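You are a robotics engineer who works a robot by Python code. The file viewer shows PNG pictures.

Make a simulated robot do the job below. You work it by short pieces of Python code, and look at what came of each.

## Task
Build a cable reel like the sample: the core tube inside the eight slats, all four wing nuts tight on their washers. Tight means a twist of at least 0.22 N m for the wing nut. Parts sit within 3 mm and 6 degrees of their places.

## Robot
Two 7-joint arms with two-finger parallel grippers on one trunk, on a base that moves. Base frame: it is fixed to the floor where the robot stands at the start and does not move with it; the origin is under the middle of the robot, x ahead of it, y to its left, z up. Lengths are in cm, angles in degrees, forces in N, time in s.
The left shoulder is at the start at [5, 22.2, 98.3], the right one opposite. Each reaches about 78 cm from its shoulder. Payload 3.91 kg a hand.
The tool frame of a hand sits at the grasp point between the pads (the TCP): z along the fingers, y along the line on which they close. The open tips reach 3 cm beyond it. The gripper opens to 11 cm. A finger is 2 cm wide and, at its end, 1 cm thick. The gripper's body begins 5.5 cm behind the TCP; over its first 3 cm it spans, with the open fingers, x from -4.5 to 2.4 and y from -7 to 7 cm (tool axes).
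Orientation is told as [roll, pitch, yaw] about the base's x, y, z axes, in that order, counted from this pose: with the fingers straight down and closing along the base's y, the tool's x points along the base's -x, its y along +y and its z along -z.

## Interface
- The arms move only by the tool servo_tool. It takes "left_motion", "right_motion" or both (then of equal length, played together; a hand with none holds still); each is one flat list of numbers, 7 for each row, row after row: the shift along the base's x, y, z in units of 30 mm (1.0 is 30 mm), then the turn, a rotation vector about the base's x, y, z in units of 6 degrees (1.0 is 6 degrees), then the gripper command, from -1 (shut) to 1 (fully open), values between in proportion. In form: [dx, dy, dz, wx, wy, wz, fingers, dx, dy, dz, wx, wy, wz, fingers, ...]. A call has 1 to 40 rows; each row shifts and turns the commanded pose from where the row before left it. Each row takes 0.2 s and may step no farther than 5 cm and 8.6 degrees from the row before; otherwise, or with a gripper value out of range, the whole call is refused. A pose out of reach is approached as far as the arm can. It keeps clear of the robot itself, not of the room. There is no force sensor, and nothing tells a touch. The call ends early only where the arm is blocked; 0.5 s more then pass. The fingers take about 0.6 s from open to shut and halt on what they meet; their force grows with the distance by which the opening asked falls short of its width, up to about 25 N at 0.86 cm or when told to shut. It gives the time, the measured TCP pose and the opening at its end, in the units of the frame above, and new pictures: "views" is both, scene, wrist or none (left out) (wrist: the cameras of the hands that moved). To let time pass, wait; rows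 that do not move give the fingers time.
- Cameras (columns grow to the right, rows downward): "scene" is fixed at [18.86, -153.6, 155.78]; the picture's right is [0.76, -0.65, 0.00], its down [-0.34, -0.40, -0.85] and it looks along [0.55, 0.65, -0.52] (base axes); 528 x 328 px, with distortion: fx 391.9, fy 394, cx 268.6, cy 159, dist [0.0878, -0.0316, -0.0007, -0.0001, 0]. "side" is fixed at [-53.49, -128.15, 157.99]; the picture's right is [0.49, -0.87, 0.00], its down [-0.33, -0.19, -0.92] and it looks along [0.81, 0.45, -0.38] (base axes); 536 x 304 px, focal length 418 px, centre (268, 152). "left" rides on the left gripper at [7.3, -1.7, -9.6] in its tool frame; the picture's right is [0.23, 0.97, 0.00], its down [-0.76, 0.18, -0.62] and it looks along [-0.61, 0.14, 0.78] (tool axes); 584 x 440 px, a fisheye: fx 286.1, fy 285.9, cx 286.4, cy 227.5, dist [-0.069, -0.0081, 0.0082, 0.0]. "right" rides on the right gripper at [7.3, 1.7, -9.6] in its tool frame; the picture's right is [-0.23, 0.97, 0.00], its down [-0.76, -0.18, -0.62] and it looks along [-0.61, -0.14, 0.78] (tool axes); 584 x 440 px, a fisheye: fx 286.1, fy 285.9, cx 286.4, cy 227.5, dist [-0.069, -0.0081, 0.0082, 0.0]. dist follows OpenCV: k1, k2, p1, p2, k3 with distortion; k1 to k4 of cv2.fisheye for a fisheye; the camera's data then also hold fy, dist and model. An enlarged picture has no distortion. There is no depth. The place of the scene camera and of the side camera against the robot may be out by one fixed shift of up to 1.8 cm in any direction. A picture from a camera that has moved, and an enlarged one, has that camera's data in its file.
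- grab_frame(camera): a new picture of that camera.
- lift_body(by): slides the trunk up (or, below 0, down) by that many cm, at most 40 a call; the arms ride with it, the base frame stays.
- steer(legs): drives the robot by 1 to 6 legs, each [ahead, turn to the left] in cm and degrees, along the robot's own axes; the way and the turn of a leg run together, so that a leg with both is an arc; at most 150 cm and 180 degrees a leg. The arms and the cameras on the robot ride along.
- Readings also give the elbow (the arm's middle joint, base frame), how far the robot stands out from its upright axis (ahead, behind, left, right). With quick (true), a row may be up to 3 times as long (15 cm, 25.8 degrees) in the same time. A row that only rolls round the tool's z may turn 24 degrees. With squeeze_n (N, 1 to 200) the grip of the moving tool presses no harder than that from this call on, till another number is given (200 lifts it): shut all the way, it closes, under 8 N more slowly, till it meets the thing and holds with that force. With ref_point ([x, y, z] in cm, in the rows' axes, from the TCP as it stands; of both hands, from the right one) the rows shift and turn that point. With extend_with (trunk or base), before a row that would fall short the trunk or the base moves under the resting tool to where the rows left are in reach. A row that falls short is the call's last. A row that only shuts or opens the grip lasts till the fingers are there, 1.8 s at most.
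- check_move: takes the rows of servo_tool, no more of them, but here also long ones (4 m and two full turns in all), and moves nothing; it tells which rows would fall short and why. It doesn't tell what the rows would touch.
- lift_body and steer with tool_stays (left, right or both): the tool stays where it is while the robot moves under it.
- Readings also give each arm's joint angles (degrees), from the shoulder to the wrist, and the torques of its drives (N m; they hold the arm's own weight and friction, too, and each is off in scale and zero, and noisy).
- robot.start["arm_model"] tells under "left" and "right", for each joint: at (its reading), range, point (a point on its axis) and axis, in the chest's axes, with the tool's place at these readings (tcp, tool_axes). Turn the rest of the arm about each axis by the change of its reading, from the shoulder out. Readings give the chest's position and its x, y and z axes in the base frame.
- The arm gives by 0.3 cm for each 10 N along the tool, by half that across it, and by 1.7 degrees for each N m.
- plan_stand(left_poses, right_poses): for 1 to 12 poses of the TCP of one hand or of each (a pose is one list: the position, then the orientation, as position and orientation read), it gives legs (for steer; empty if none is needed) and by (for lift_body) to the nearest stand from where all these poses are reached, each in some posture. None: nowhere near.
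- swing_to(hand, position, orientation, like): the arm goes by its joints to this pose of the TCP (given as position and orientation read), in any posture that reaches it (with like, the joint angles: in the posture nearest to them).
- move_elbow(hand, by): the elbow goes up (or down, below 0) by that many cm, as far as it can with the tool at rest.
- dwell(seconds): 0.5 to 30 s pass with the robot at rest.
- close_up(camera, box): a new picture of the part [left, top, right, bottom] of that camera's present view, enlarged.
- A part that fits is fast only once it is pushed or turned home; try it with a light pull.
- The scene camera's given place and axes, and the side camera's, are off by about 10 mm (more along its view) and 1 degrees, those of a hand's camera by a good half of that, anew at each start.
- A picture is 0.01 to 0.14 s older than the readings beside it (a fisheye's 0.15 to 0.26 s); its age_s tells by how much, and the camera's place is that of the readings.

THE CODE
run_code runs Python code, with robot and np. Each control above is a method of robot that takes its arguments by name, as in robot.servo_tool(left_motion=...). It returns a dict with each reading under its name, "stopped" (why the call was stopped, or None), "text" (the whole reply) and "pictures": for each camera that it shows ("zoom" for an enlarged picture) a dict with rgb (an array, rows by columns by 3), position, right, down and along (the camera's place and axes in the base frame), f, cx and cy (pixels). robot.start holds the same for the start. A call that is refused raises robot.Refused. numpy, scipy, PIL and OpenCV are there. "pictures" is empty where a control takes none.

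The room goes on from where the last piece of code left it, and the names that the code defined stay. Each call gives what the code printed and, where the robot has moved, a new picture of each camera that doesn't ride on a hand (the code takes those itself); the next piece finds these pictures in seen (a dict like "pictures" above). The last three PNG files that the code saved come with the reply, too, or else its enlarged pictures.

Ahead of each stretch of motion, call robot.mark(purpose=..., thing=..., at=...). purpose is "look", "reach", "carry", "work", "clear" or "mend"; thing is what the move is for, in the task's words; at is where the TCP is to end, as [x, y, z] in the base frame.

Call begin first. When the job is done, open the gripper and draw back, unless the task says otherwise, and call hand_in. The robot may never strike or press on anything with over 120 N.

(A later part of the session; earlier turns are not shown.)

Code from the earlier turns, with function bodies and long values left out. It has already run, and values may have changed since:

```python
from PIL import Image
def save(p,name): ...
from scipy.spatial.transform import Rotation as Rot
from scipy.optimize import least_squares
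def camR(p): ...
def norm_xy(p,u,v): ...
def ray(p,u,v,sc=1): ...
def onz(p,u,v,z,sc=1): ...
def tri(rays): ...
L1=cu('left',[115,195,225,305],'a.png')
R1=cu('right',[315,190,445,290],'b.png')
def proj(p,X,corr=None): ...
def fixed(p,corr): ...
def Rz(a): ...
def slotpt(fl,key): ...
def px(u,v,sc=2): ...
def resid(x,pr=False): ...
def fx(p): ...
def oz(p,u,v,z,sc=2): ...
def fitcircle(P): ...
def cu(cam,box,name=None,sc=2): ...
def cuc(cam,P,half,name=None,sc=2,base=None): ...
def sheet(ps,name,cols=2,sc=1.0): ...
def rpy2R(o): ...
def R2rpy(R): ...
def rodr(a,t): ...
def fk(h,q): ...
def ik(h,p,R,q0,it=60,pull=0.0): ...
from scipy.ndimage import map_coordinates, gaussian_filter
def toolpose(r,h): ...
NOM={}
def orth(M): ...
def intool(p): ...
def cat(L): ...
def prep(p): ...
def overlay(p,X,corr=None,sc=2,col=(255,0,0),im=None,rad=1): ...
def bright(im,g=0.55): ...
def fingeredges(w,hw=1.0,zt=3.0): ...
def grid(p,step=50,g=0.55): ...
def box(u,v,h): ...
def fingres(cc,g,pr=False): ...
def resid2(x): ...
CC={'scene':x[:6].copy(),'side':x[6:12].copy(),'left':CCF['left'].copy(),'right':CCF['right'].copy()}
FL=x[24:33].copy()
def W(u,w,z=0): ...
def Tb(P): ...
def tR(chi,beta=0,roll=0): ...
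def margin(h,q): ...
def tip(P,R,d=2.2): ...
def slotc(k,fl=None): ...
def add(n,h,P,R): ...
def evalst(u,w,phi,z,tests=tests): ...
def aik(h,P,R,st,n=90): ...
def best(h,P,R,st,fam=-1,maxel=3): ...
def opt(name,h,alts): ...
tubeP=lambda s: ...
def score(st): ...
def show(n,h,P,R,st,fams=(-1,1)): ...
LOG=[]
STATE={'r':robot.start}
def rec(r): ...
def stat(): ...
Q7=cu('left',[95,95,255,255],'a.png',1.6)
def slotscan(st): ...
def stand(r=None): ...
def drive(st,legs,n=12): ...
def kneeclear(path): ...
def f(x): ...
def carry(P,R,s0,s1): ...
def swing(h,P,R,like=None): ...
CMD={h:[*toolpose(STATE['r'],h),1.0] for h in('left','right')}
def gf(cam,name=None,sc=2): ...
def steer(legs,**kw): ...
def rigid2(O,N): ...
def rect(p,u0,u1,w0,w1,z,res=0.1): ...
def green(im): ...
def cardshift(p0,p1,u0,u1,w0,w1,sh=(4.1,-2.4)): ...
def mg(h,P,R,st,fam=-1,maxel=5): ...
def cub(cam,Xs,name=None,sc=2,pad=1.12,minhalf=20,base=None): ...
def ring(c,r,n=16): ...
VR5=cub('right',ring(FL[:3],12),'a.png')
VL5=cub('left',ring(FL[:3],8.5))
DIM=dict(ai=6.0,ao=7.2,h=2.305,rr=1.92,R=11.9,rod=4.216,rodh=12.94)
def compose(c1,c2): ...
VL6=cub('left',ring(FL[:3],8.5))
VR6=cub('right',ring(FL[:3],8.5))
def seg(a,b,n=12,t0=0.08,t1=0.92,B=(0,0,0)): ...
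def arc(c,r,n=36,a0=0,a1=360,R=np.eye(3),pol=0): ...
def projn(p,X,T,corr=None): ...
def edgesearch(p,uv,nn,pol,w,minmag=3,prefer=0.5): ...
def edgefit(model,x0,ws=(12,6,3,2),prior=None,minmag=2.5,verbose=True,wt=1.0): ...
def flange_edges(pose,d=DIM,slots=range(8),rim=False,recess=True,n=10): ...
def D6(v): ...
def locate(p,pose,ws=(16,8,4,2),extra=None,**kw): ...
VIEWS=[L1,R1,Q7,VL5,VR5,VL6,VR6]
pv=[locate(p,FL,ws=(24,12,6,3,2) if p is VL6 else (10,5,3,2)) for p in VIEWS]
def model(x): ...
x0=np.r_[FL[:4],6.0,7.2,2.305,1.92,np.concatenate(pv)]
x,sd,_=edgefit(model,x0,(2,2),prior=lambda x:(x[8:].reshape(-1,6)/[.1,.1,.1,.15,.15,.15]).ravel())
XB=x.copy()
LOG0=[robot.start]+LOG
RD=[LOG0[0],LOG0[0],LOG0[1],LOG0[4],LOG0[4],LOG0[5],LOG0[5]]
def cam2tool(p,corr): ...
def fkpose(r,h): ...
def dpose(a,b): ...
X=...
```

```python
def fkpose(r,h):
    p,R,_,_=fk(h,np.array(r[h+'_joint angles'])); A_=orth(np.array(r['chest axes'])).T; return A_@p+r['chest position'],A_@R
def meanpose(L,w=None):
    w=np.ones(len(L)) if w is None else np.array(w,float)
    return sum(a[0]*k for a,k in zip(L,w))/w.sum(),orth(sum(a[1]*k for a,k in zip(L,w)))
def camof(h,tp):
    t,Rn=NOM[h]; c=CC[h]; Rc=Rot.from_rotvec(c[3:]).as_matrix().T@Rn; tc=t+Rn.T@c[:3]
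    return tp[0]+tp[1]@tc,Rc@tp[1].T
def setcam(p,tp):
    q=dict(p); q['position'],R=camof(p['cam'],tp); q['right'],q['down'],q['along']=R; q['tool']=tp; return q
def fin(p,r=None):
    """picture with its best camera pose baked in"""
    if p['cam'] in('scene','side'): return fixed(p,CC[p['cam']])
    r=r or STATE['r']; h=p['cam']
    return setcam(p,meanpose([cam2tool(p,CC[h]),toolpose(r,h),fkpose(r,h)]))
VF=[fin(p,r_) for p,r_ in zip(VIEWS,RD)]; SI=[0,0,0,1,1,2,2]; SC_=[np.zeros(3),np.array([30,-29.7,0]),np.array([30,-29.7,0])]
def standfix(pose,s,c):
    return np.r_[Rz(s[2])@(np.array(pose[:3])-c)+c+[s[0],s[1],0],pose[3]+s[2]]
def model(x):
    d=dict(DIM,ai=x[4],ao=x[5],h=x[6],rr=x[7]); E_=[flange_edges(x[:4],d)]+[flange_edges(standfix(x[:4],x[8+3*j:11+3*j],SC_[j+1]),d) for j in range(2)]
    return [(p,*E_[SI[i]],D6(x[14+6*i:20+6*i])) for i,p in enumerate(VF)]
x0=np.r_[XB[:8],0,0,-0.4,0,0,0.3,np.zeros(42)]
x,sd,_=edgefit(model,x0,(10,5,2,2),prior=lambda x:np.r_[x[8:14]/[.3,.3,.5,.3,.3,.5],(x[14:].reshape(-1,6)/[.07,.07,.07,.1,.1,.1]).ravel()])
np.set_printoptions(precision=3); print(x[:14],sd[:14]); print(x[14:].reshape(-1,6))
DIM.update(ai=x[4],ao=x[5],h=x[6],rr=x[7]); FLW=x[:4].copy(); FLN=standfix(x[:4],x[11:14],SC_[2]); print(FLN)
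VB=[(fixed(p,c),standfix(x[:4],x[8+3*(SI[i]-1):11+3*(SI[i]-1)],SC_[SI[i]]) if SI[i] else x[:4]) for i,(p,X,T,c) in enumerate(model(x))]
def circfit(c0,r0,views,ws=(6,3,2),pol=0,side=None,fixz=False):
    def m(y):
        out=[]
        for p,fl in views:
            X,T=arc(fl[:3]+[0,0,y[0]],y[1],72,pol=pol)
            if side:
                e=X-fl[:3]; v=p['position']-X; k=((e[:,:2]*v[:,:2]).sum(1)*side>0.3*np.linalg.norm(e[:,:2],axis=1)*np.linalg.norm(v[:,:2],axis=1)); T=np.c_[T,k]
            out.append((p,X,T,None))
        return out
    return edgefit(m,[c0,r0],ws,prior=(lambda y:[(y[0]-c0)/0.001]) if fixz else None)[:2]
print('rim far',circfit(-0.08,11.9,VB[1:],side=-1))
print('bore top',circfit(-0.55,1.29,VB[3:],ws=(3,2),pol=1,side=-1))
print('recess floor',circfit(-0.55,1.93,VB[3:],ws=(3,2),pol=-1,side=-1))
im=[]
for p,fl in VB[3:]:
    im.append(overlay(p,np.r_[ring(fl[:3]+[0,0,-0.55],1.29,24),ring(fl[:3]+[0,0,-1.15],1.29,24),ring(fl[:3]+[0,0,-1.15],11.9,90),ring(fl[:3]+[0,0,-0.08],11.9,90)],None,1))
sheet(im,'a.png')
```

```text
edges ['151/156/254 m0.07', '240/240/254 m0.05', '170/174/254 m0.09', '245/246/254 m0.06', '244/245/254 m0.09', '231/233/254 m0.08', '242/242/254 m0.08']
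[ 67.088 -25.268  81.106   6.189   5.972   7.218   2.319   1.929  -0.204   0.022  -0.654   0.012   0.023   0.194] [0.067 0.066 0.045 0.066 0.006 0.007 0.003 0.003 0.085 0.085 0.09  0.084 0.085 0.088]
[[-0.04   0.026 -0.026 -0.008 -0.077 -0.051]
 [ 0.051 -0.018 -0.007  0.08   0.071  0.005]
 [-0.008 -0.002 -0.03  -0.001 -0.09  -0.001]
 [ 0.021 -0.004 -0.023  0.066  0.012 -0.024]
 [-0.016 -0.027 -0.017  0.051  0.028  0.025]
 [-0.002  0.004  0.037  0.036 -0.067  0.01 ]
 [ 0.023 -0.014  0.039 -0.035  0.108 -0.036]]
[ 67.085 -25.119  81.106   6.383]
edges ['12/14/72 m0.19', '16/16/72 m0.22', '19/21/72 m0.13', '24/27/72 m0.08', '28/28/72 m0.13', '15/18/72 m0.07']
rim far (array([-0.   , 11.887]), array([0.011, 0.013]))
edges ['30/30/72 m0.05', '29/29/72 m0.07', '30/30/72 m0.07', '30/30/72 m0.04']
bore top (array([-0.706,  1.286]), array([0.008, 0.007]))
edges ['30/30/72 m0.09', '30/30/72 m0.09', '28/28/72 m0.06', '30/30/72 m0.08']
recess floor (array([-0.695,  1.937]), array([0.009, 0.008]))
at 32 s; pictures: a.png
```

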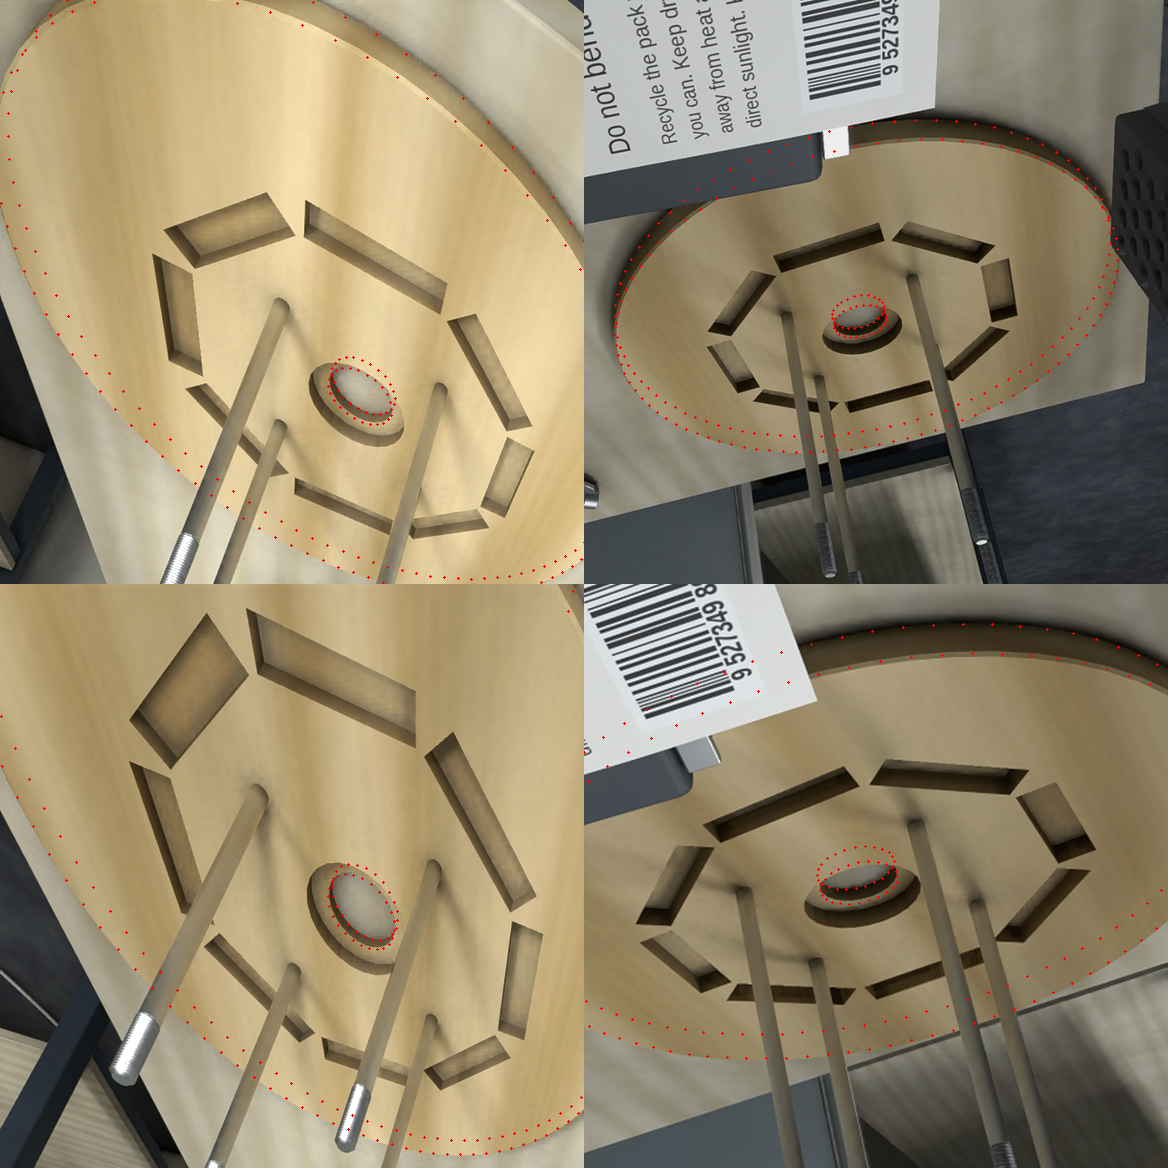

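```python
ZT=FLN[2]-1.2
def shot(cam,Xs,name=None,sc=2,pad=1.15,minhalf=20):
    if cam in('left','right'):
        b=fin(gf(cam)); uv=proj(b,np.array(Xs,float))
    else:
        b=gf(cam); uv=proj(b,np.array(Xs,float),CC[cam])
    H_,W_=b['rgb'].shape[:2]; c=(uv.min(0)+uv.max(0))/2; hf=np.maximum((uv.max(0)-uv.min(0))/2*pad,minhalf)
    bx=[max(0,c[0]-hf[0]),max(0,c[1]-hf[1]),min(W_,c[0]+hf[0]),min(H_,c[1]+hf[1])]
    return fin(cu(cam,bx,name,sc))
SD=dict(L=11.0,W=4.5,T=1.0,c=0.1)
def box_edges(P,R,cams,d=SD,n=14,part=(-1,1)):
    """slat: R columns = length, width, normal. visible edges for camera position cams"""
    L,Wd,T_,c=d['L']/2,d['W']/2,d['T']/2,d['c']; v=(np.array(cams)-P)@R; out=[]
    vis=lambda ax,s:v[ax]*s>(L,Wd,T_)[ax]+0.3
    def add(a,b,k,ok,t0=0.06,t1=0.94):
        X,T=seg(P+R@np.array(a),P+R@np.array(b),k,t0,t1); out.append((X,np.c_[T,np.full(k,float(ok))]))
    for sw in(-1,1):
        for sn in(-1,1): add([part[0]*(L-c),sw*Wd,sn*T_],[part[1]*(L-c),sw*Wd,sn*T_],n,vis(1,sw) or vis(2,sn))
    for sl in(-1,1):
        use=sl in part
        for sn in(-1,1):
            # silhouette of the chamfered end: the outer of the two chamfer edges
            a=np.array([sl*L,0,sn*(T_-c)]); b=np.array([sl*(L-c),0,sn*T_]); nc=np.array([sl,0,sn])/np.sqrt(2); cf=(v-a)@nc>0
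            e=a if (cf==vis(2,sn)) else b
            add(e+[0,-Wd+c,0],e+[0,Wd-c,0],8,use and (vis(0,sl)!=vis(2,sn)))
        for sw in(-1,1):
            a=np.array([sl*L,sw*(Wd-c),0]); b=np.array([sl*(L-c),sw*Wd,0]); nc=np.array([sl,sw,0])/np.sqrt(2); cf=(v-a)@nc>0
            e=a if (cf==vis(1,sw)) else b
            add(e+[0,0,-T_+c],e+[0,0,T_-c],3,use and (vis(0,sl)!=vis(1,sw)),0.2,0.8)
    return cat(out)
TD=dict(L=11.0,r=1.85,ri=1.29,c=0.08)
def tube_edges(P,a,cams,d=TD,n=20,part=(-1,1)):
    a=np.array(a,float)/np.linalg.norm(a); v=np.array(cams)-P; va=v@a; vp=v-va*a; D=np.linalg.norm(vp); e1=vp/D; e2=np.cross(a,e1); out=[]
    ang=np.arccos(min(1,d['r']/D)); R=np.c_[e1,e2,a]
    for s in(-1,1):
        o=d['r']*(np.cos(ang)*e1+s*np.sin(ang)*e2); X,T=seg(P+o+part[0]*a*d['L']/2,P+o+part[1]*a*d['L']/2,n,0.05,0.95); out.append((X,np.c_[T,np.full(n,float(D>d['r']+0.3))]))
    g=np.degrees(ang)
    for s in(-1,1):
        see=va*s>d['L']/2; c=P+s*a*(d['L']/2-d['c']/2)
        X,T=arc(c,d['r']-d['c']/2,16,g+8,360-g-8,R) if see else arc(c,d['r']-d['c']/2,16,-g+8,g-8,R)
        out.append((X,np.c_[T,np.full(16,float(s in part))]))
    return cat(out)
def vis(X,T): return X[T[:,6]>0] if T.shape[1]>6 else X
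c1=np.array([95.4,-16.2,ZT+0.5]); c2=np.array([107.65,-24.1,ZT+0.5]); ct=np.array([97.7,-27.9,ZT+1.85])
pS1=shot('left',ring(c1,6.5)); pS2=shot('left',ring(c2,6.5)); pT=shot('left',ring(ct,6.5))
sheet([overlay(pS1,vis(*box_edges(c1,Rz(96),pS1['position'])),None,1),overlay(pS2,vis(*box_edges(c2,Rz(3),pS2['position'])),None,1),overlay(dict(pT,rgb=bright(pT['rgb'])),vis(*tube_edges(ct,Rz(96)[:,0],pT['position'])),None,1)],'a.png')
```

```text
at 32 s; pictures: a.png
```

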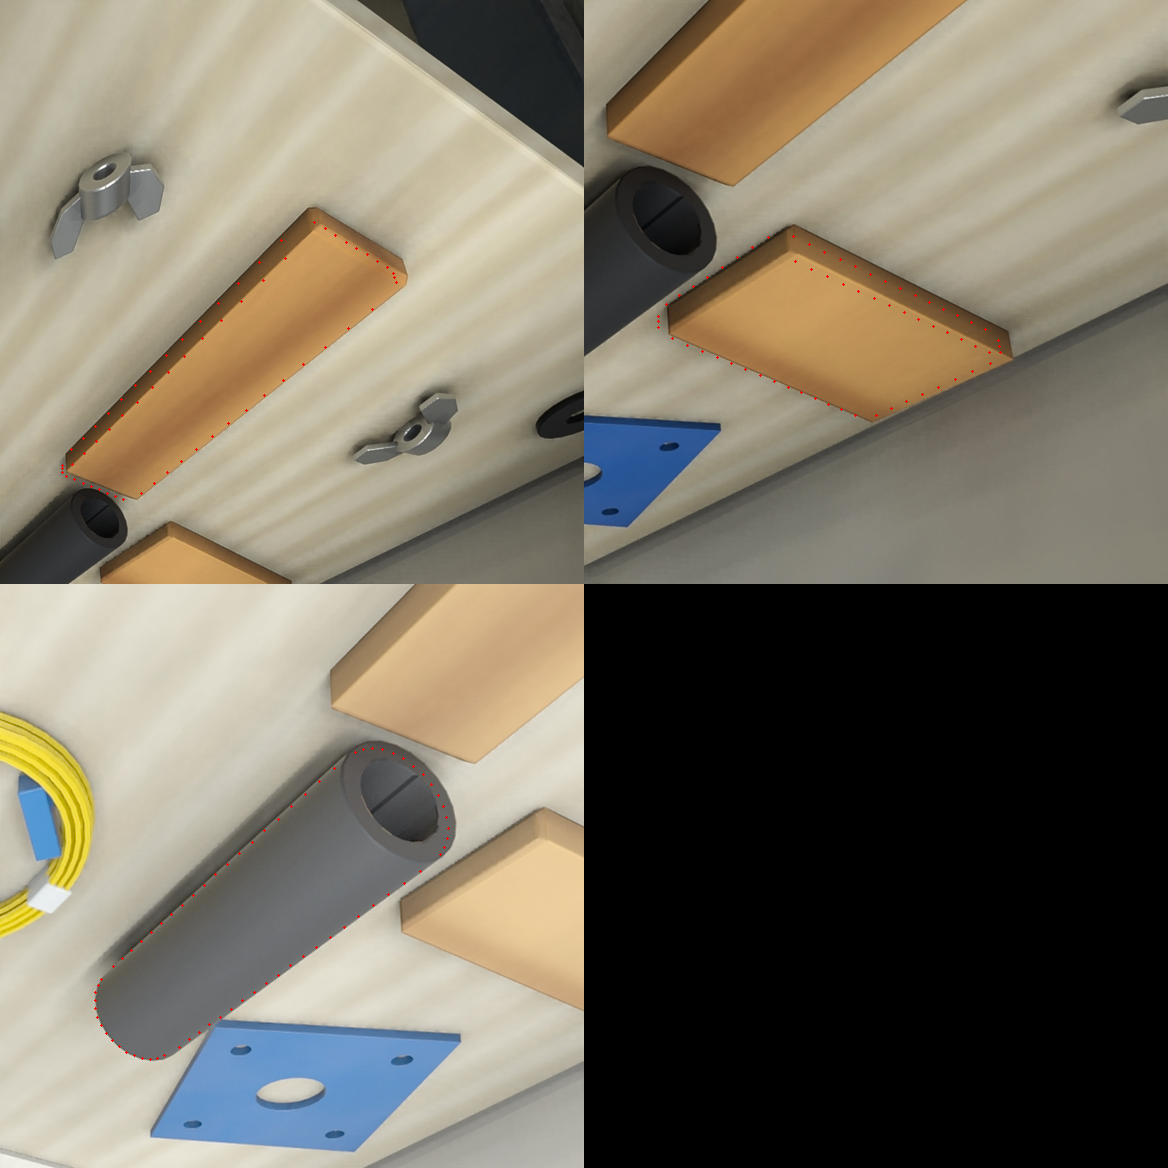

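```python
def m(x):
    d=dict(SD,L=x[6],W=x[7],T=x[8])
    return [(p,*box_edges(np.r_[y[:2],ZT+x[8]/2],Rz(y[2]),p['position'],d),None) for p,y in((pS1,x[:3]),(pS2,x[3:6]))]
x,sd,_=edgefit(m,[95.4,-16,96,107.9,-23.9,3,11,4.5,1.0],(12,6,3,2)); print(x,sd); xs=x.copy()
ims=[overlay(p,vis(X,T),None,1) for p,X,T,c in m(x)]
def mt(x):
    d=dict(TD,L=x[3],r=x[4]); return [(pT,*tube_edges(np.r_[x[:2],ZT+x[4]],Rz(x[2])[:,0],pT['position'],d),None)]
x,sd,_=edgefit(mt,[97.7,-27.8,96,11,1.85],(10,5,3,2)); print(x,sd); xt=x.copy()
ims.append(overlay(dict(pT,rgb=bright(pT['rgb'])),vis(*mt(x)[0][1:3]),None,1))
pe=shot('left',ring(np.r_[xs[:2],ZT+.5]+Rz(xs[2])[:,0]*5.3,2.2),minhalf=10); ims.append(pe['rgb'])
sheet(ims,'a.png')
```

```text
edges ['61/64/100 m0.11', '57/64/100 m0.12']
[ 95.276 -15.894  96.501 107.688 -23.83    2.382  11.006   4.635   1.182] [0.008 0.007 0.09  0.011 0.006 0.06  0.014 0.008 0.009]
edges ['69/72/72 m0.06']
[ 97.653 -27.741  96.498  11.154   1.898] [0.005 0.006 0.066 0.013 0.003]
at 32 s; pictures: a.png
```

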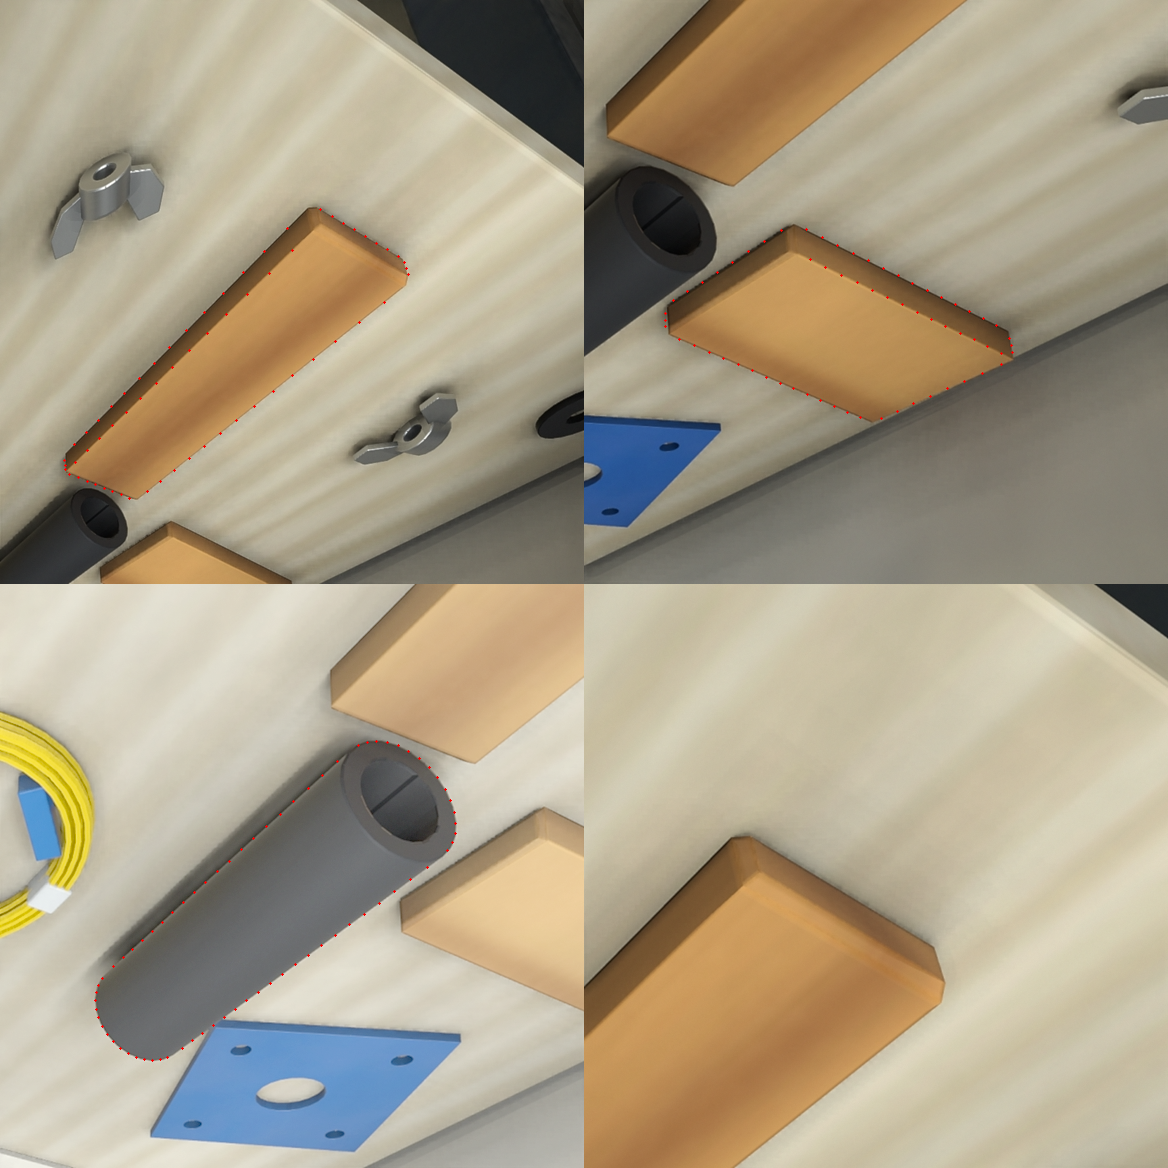

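```python
from scipy.spatial.transform import Slerp
SD.update(L=11.0,W=4.6,T=1.18,c=0.12); TD.update(L=11.1,r=1.89,c=0.02)
def G(w): return float(np.clip(2*w/11-1,-1,1))
def now(h):
    r=STATE['r']
    key=(h,r['clock'])
    if STATE.get('nowkey'+h)!=key:
        p=gf(h); STATE['now'+h]=meanpose([cam2tool(p,CC[h]),toolpose(r,h),fkpose(r,h)]); STATE['nowkey'+h]=key
    return STATE['now'+h]
def sync(h): P,R=now(h); CMD[h][0],CMD[h][1]=P.copy(),R.copy()
def ang(Ra,Rb): return np.degrees(np.linalg.norm(Rot.from_matrix(Rb@Ra.T).as_rotvec()))
def plan(h,wps,v=4.0,om=7.8,smooth=3):
    """wps: (P,R,grip or None,[speed cm/row]) -> list of poses, one for each row"""
    Ps=[CMD[h][0]]; Rs=[CMD[h][1]]; gs=[CMD[h][2]]; ts=[0]
    for w in wps:
        P=Ps[-1] if w[0] is None else np.array(w[0],float); R=Rs[-1] if w[1] is None else w[1]; g=gs[-1] if len(w)<3 or w[2] is None else w[2]
        vv=w[3] if len(w)>3 else v
        ts.append(ts[-1]+max(np.linalg.norm(P-Ps[-1])/vv,ang(Rs[-1],R)/om,0.05)); Ps.append(P); Rs.append(R); gs.append(g)
    return dict(Ps=np.array(Ps),Rs=Rs,gs=gs,ts=np.array(ts),smooth=smooth)
def sample(pl,n=None):
    ts=pl['ts']; sm=pl['smooth']; n0=int(np.ceil(ts[-1]-1e-6))
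    if n0<=2: sm=min(sm,2) if n0==2 else 1
    if n is not None: n0=n-(sm-1)
    t=np.clip(np.arange(-(sm-1),n0+sm)*ts[-1]/n0,0,ts[-1])
    P=np.stack([np.interp(t,ts,pl['Ps'][:,i]) for i in range(3)],1); R=Slerp(ts,Rot.from_matrix(np.array(pl['Rs'])))(t).as_matrix(); g=np.interp(t,ts,pl['gs'])
    return [(P[i:i+sm].mean(0),orth(R[i:i+sm].sum(0)),g[i:i+sm].mean()) for i in range(1,len(t)-sm+1)]
def torows(h,poses):
    P,R,_=CMD[h]; out=[]
    for p,r,g in poses:
        out.append([*((p-P)/3),*(np.degrees(Rot.from_matrix(r@R.T).as_rotvec())/6),float(np.clip(g,-1,1))]); P,R=p,r
    return np.array(out)
def run(poses,check=False,**kw):
    """poses: {hand: list of (P,R,g)}"""
    rows={h:torows(h,ps) for h,ps in poses.items()}; n=len(next(iter(rows.values())))
    if check:
        for h,rw in rows.items():
            k=int(np.ceil(n/40)); ps=poses[h][::-1][::k][::-1]
            print(h,n,'rows:',robot.check_move(**{h+'_motion':torows(h,ps).ravel().tolist()})['text'])
        return
    for i in range(0,n,40):
        r=rec(robot.servo_tool(**{h+'_motion':rw[i:i+40].ravel().tolist() for h,rw in rows.items()},**kw))
        for h in rows:
            p,R,g=poses[h][min(i+39,n-1)]; CMD[h]=[p.copy(),R.copy(),g]
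        if r.get('stopped'):
            print(r['text'][-400:])
            for h in rows: sync(h)
            return r
    for h in rows:
        e=dpose(now(h),CMD[h]); print(' %s t=%.1f err'%(h,r['clock']),e.round(2),'w',r[h+'_width'],'q',np.round(r[h+'_joint angles']).astype(int))
    return r
def move(left=None,right=None,check=False,v=4.0,smooth=3,**kw):
    pls={h:plan(h,w,v,smooth=smooth) for h,w in(('left',left),('right',right)) if w}
    n=max(len(sample(p)) for p in pls.values()); ps={}
    for h,p in pls.items():
        s=sample(p); s=s+[s[-1]]*(n-len(s)); ps[h]=s
    return run(ps,check,**kw)
def grip(h,w,**kw): return run({h:[(CMD[h][0],CMD[h][1],G(w))]},**kw)
def mark(purpose,thing,at): robot.mark(purpose=purpose,thing=thing,at=[round(float(a),1) for a in at])
UP=np.array([0,0,1.])
sync('left'); sync('right')
aT=Rz(xt[2])[:,0]; Rg=tR(xt[2],45); Pg=tip(np.r_[xt[:2],ZT+1.89]+aT*(5.55-1.6),Rg,2.0)
wp=[(Pg+[-5,1,12],Rg,G(7)),(Pg+UP*5,Rg,G(5.8),3)]
move(left=wp+[(Pg,Rg)],check=True)
```

```text
left 11 rows: every row is in reach
at 32 s; pictures: scene, side
```

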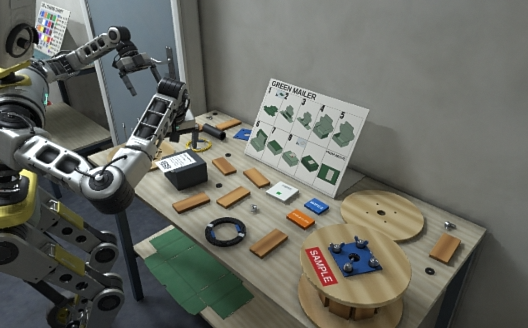

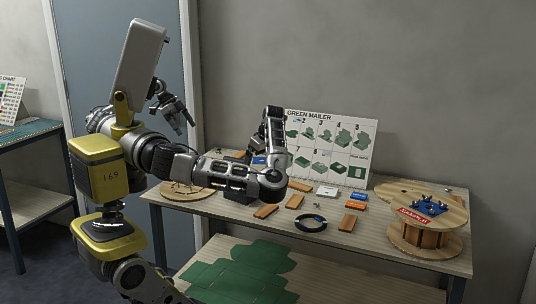

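```python
mark('reach','core tube',Pg)
move(left=wp); stat()
pT2=shot('left',ring(np.r_[xt[:2],ZT+1.9],6.5))
def mt(x):
    d=dict(TD,L=x[3],r=x[4]); return [(pT2,*tube_edges(np.r_[x[:2],ZT+x[4]],Rz(x[2])[:,0],pT2['position'],d),None)]
x,sd,_=edgefit(mt,xt,(16,8,4,2)); print(x,sd); xt2=x.copy()
Image.fromarray(overlay(dict(pT2,rgb=bright(pT2['rgb'])),vis(*mt(x)[0][1:3]),None,1.5)).save('a.png')
gf('left','b.png',1.5);
```

```text
left t=34.9 err [-0.1  -0.09 -0.03 -0.11  0.07 -0.33] w 5.84 q [ 58  33 -34  48  88 -78 -69]
left [97.03, -22.57, 88.23] [-0.2, -45.1, -83.7] w 5.84 q [ 58  33 -34  48  88 -78 -69] el [ 16.   9. 100.]
right [63.5, -61.21, 101.71] [0.2, -20.0, 76.4] w 11.01 q [  71   53  -50  108  100 -102  -39] el [-20. -66. 107.]
t 34.9 base [30.55, -29.37, -17.1] chest [29.97, -29.71, 112.12] out [66.5, 29.3, 44.6, 52.4]
edges ['10/23/72 m1.02']
[ 97.456 -28.536  92.301  11.637   1.928] [0.01  0.093 0.14  0.186 0.006]
at 35 s; pictures: scene, side, a.png, b.png
```

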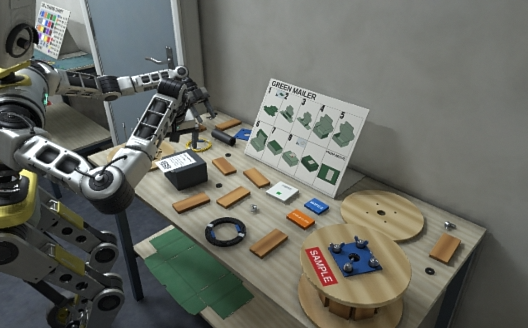

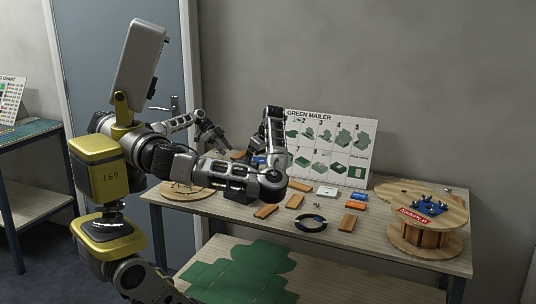

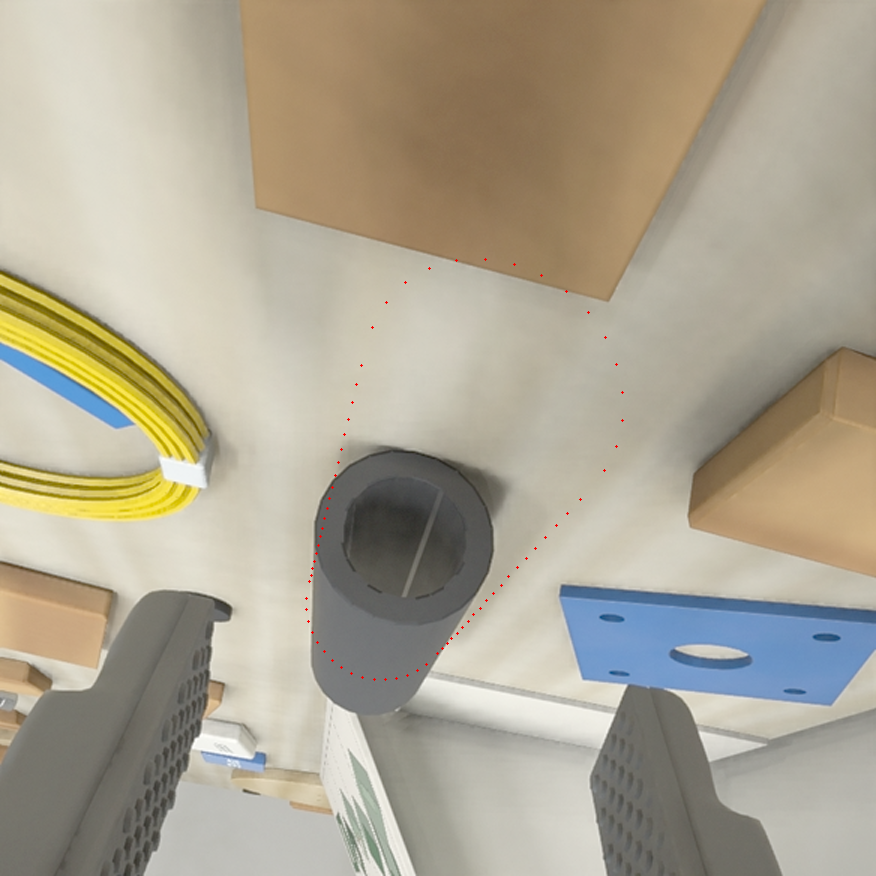

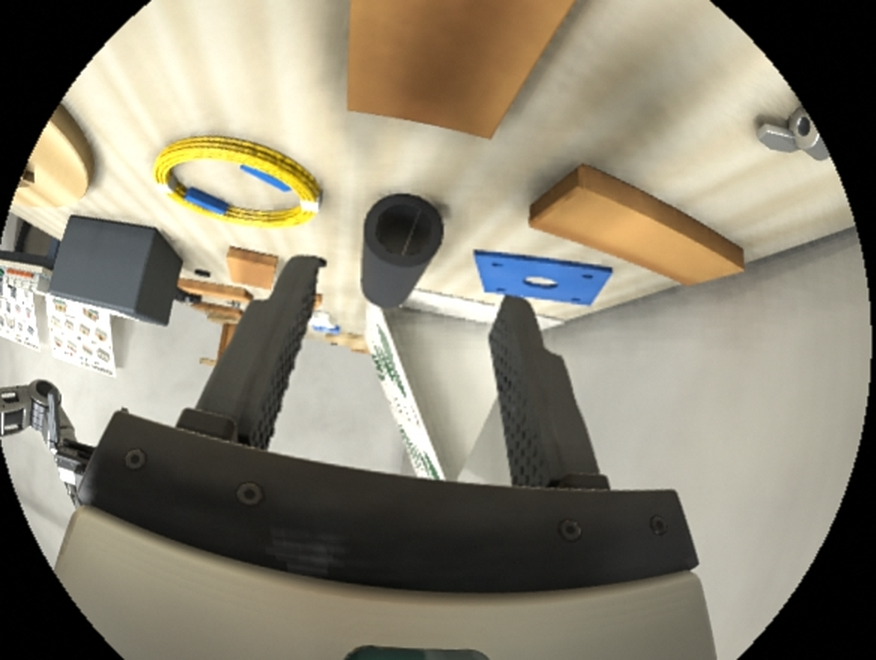

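```python
pa=shot('scene',ring([102,-25,81],14)); pb=shot('side',ring([102,-25,81],14))
def ov_all(p,sc=2):
    X=np.r_[vis(*box_edges(np.r_[xs[:2],ZT+.59],Rz(xs[2]),p['position'])),vis(*box_edges(np.r_[xs[3:5],ZT+.59],Rz(xs[5]),p['position'])),vis(*tube_edges(np.r_[xt[:2],ZT+1.89],aT,p['position']))]
    return overlay(p,X,None,sc)
Image.fromarray(ov_all(pa)).save('a.png'); Image.fromarray(ov_all(pb)).save('b.png'); Image.fromarray(ov_all(pT2,1.5)).save('c.png')
print(STATE['r']['text'])
print(torows('left',sample(plan('left',wp)))[:3])
```

```text
clock: 34.9
left_position: [97.03, -22.57, 88.23]
left_orientation: [-0.2, -45.1, -83.7]
left_width: 5.84
left_joint angles: [58.1, 32.8, -34.4, 48.3, 87.8, -78.5, -69.0]
left_joint torques: [11.03, 2.71, 5.01, 5.56, 0.51, 0.31, 0.04]
left_elbow: [67.24, -1.99, 99.94]
right_position: [63.5, -61.21, 101.71]
right_orientation: [0.2, -20.0, 76.4]
right_width: 11.01
right_joint angles: [70.8, 52.9, -50.2, 107.6, 99.8, -101.6, -39.4]
right_joint torques: [10.65, 2.03, 5.93, 0.6, 0.2, 0.24, 0.03]
right_elbow: [39.33, -79.69, 107.09]
left joints allow a turn about the tool's z of: [100.0, -240.0]
trunk travel left (down, up): [-36.3, 12.0]
robot x, y, heading: [30.55, -29.37, -17.1]
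stands out: [66.5, 29.3, 44.6, 52.4]
chest position: [29.97, -29.71, 112.12]
chest axes: [[0.9551, -0.2963, 0.0], [0.2963, 0.9551, 0.0], [0.0, 0.0, 1.0]]
[[-0.216  0.043  0.302  0.    -0.    -0.     0.083]
 [-0.432  0.086  0.605 -0.     0.    -0.     0.139]
 [-0.486  0.097  0.681  0.    -0.     0.     0.203]]
at 35 s; pictures: a.png, b.png, c.png
```

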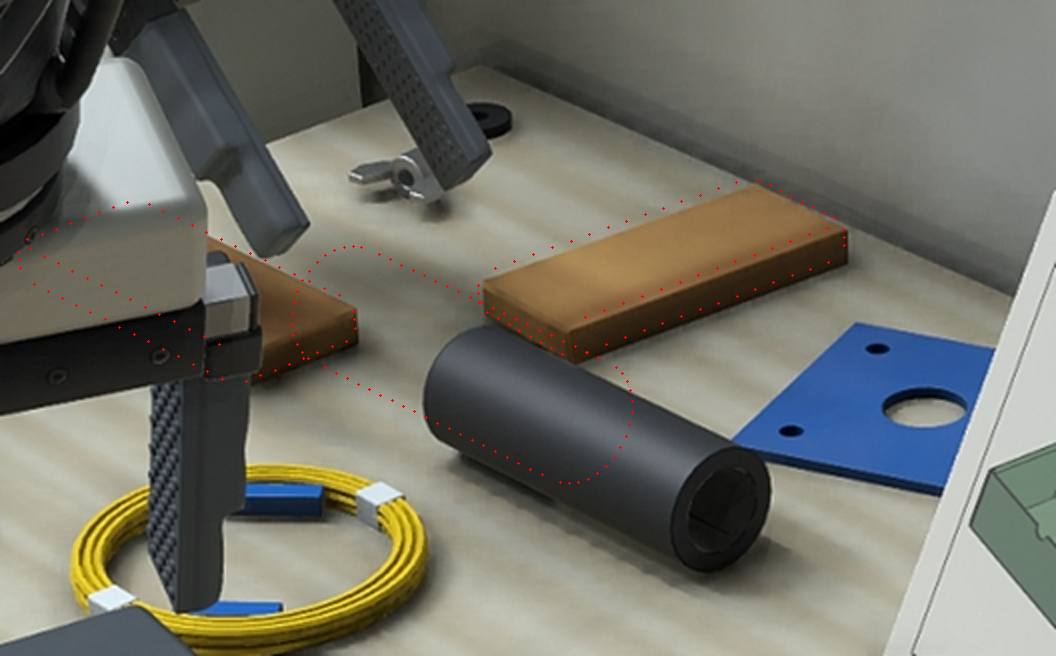

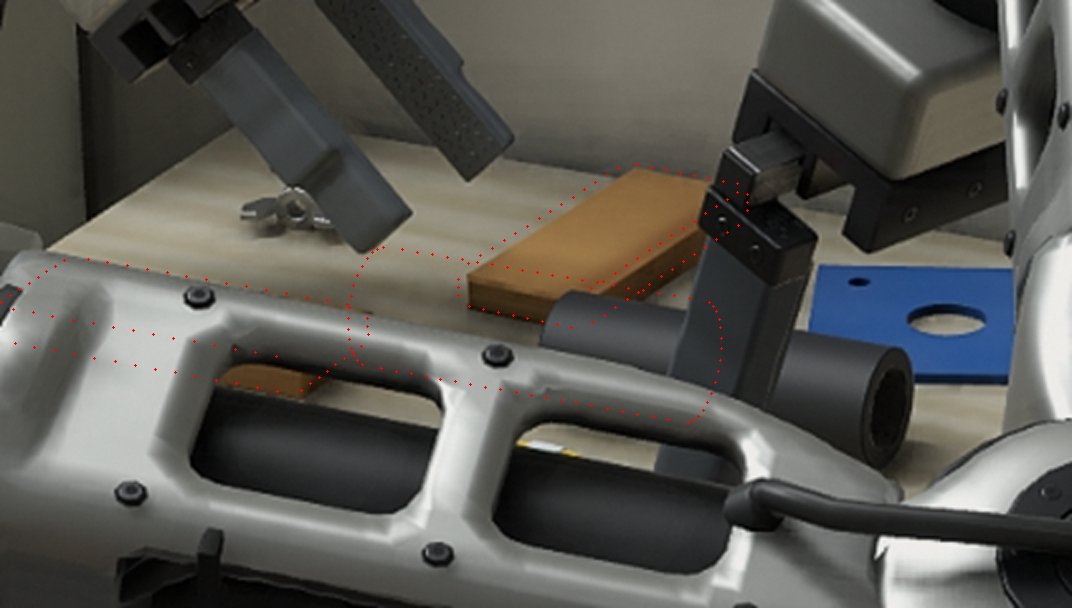

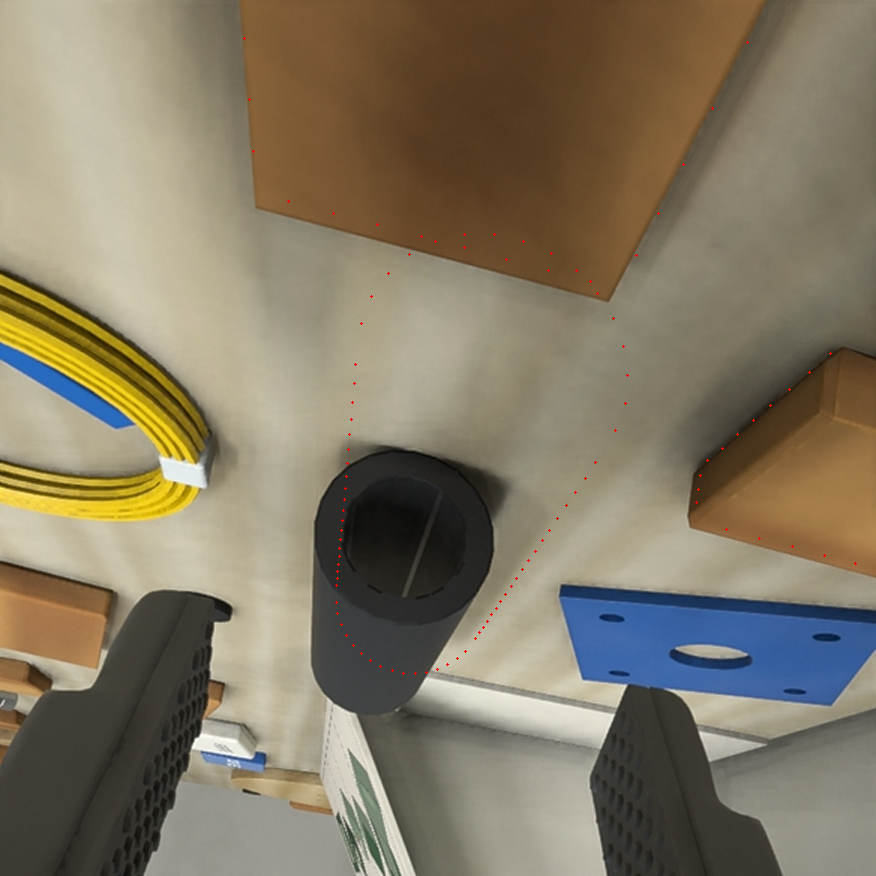

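```python
e=onz(pT2,404,537,ZT+1.89,1.5); print(e)
x0=np.r_[(e-aT*5.55)[:2],96.5,11.1,1.89]
pT2=shot('left',np.r_[ring(e,2.5),ring(e-aT*11,2.5)])
def mt(x):
    d=dict(TD,L=x[3],r=x[4]); return [(p,*tube_edges(np.r_[x[:2],ZT+x[4]],Rz(x[2])[:,0],p['position'],d),None) for p in(pT2,)]
x,sd,_=edgefit(mt,x0,(16,8,4,2),prior=lambda x:[(x[3]-11.1)/0.05,(x[4]-1.89)/0.01]); print(x,sd); xt2=x.copy()
Image.fromarray(overlay(dict(pT2,rgb=bright(pT2['rgb'])),vis(*mt(x)[0][1:3]),None,1.5)).save('a.png')
aT=Rz(xt2[2])[:,0]; Rg=tR(xt2[2],45); Pg=tip(np.r_[xt2[:2],ZT+1.89]+aT*(5.55-1.6),Rg,2.0); print(Pg,Tb(Pg))
move(left=[(Pg+UP*3,Rg),(Pg,Rg)],check=True)
```

```text
[ 97.237 -29.2    81.796]
edges ['65/68/72 m0.13']
[ 97.851 -34.66   96.101  11.117   1.893] [0.002 0.013 0.019 0.026 0.001]
[ 97.281 -29.327  83.21 ] [ 43.205 -21.841  83.21 ]
left 5 rows: every row is in reach
at 35 s; pictures: scene, side, a.png
```

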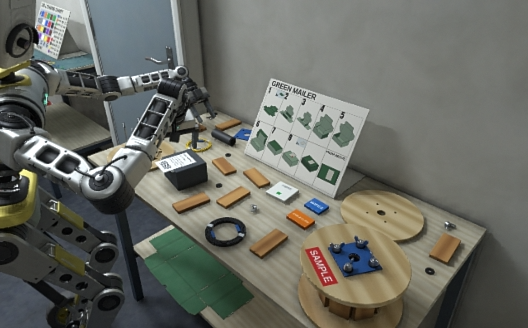

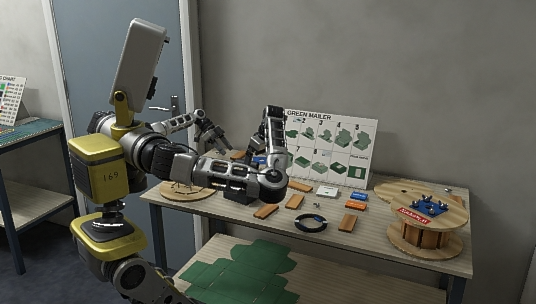

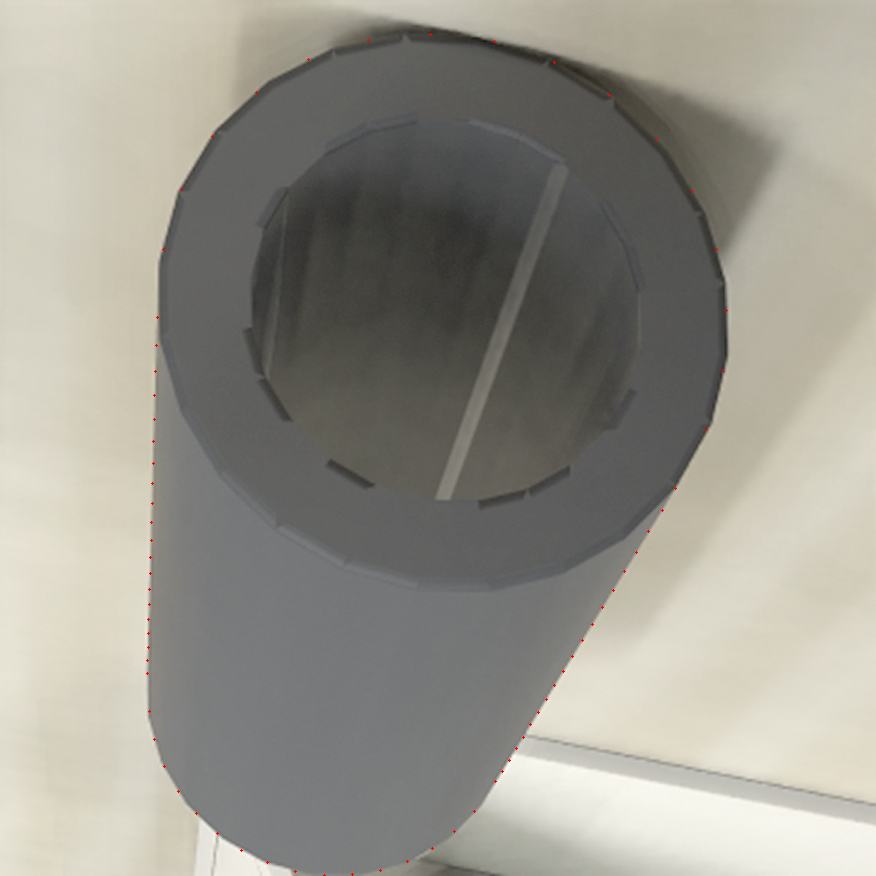

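```python
sync('left'); mark('reach','core tube',Pg)
move(left=[(Pg+UP*2.5+aT*1.0,Rg,None,3),(Pg,Rg,None,1.5)])
pT2=shot('left',np.r_[ring(e,3.5),ring(e-aT*11,2.5)])
x,sd,_=edgefit(mt,xt2,(12,6,3,2),prior=lambda x:[(x[3]-11.1)/0.05,(x[4]-1.89)/0.01]); print(x)
P,R=now('left'); rel=R.T@(np.r_[x[:2],ZT+1.89]+aT*3.95-P); print('grip point in tool',rel)
Image.fromarray(overlay(dict(pT2,rgb=bright(pT2['rgb'])),vis(*mt(x)[0][1:3]),None,1.5)).save('a.png')
if abs(rel[1])<0.25 and abs(rel[0])<0.4 and abs(rel[2]-2)<0.4:
    grip('left',0); gf('left','b.png',1.5)
```

```text
left t=36.4 err [ 0.   -0.22  0.13 -0.1   0.06  0.09] w 5.84 q [ 60  21 -36  36  84 -71 -73]
edges ['66/68/72 m0.15']
[ 97.794 -34.703  96.074  11.105   1.892]
grip point in tool [ 0.222 -0.043  1.962]
 left t=37.4 err [-0.03 -0.13  0.06 -0.2   0.04  0.11] w 3.73 q [ 60  21 -36  36  84 -71 -73]
at 37 s; pictures: scene, side, a.png, b.png
```

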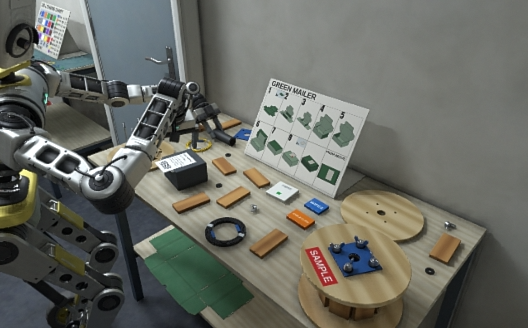

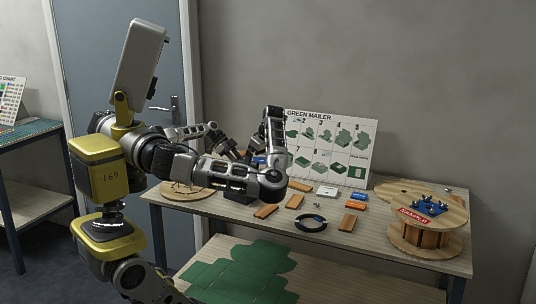

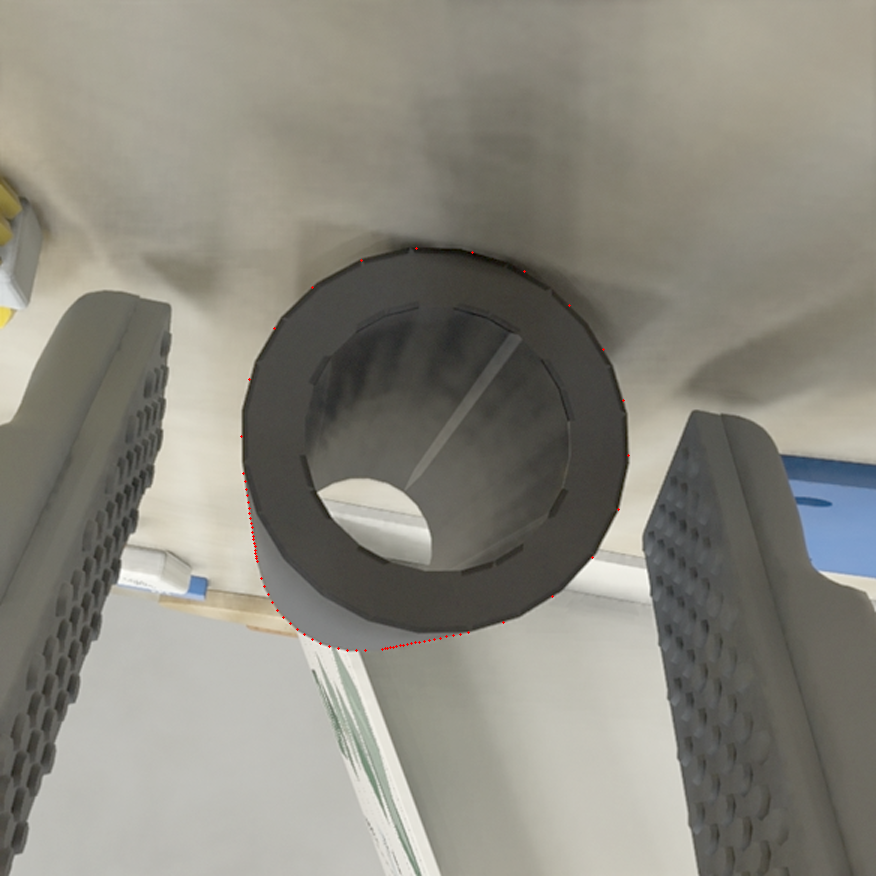

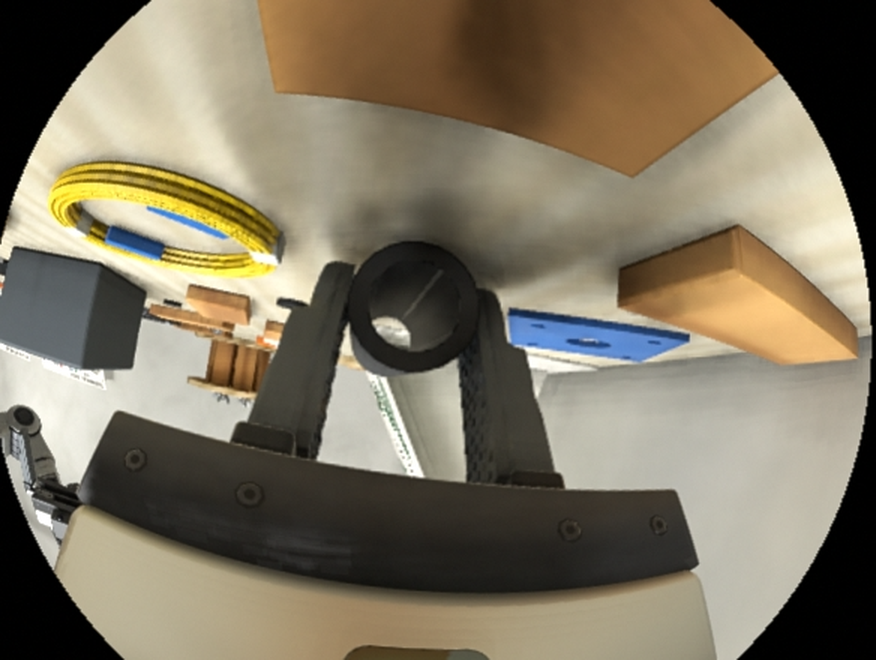

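```python
def gp(P,chi,beta,d=2.0): R=tR(chi,beta); return (tip(P,R,d),R)
def ikpath(h,wps,fam=-1):
    st=stand(); ps=sample(plan(h,wps)); out=[]
    for P,R,g in ps[::2]+[ps[-1]]:
        o=best(h,P,R,st,fam,8); out.append(-1 if o is None else int(o[0]))
    print(h,'margins',out)
chiP=FLN[3]+225
wp=[(Pg+UP*4,Rg,None,2.5),gp(W(39,-17,96),125,15),gp(W(29,-12,104),180,-25),gp(FLN[:3]+[0,0,24],chiP,-45)]
ikpath('left',wp); move(left=wp+[gp(FLN[:3]+[0,0,9],chiP,-45)],check=True)
```

```text
left margins [31, 43, 54, 46, 38, 29, 17, 9, 3, 10, 21, 26, 29, 29]
left 29 rows: every row is in reach
at 37 s; pictures: scene, side
```

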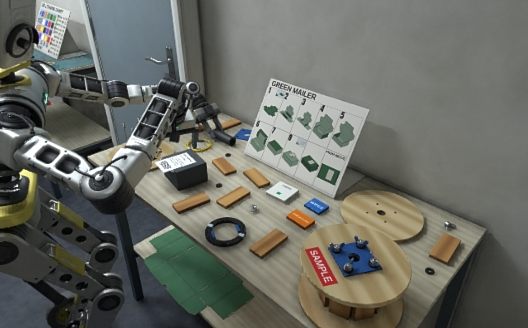

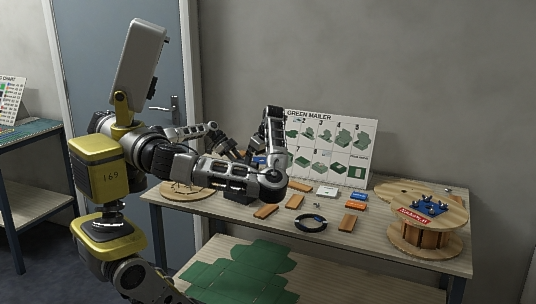

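```python
wp=[(Pg+UP*4,Rg,None,2.5),gp(W(38,-15,94),145,25),gp(W(27,-11,102),210,-8),gp(FLN[:3]+[0,0,24],chiP,-45)]
ikpath('left',wp); mark('carry','core tube',gp(FLN[:3]+[0,0,9],chiP,-45)[0])
move(left=wp); stat()
pl=fin(gf('left','a.png',1.6)); pr=fin(gf('right','b.png',1.6))
```

```text
left margins [31, 43, 60, 59, 52, 44, 38, 34, 25, 21, 22, 29, 28, 29]
 left t=43.0 err [0.28 0.1  0.07 0.04 0.26 0.08] w 3.73 q [ 79  63 -62 112 132 -86 122]
left [68.16, -24.07, 106.62] [0.3, 45.1, 51.8] w 3.73 q [ 79  63 -62 112 132 -86 122] el [ 14.  21. 110.]
right [63.49, -61.2, 101.71] [0.2, -20.0, 76.4] w 11.01 q [  70   53  -50  108  100 -101  -40] el [-20. -66. 107.]
t 43.0 base [30.54, -29.37, -17.1] chest [30.16, -29.5, 112.38] out [48.5, 29.3, 55.0, 52.4]
at 43 s; pictures: scene, side, a.png, b.png
```

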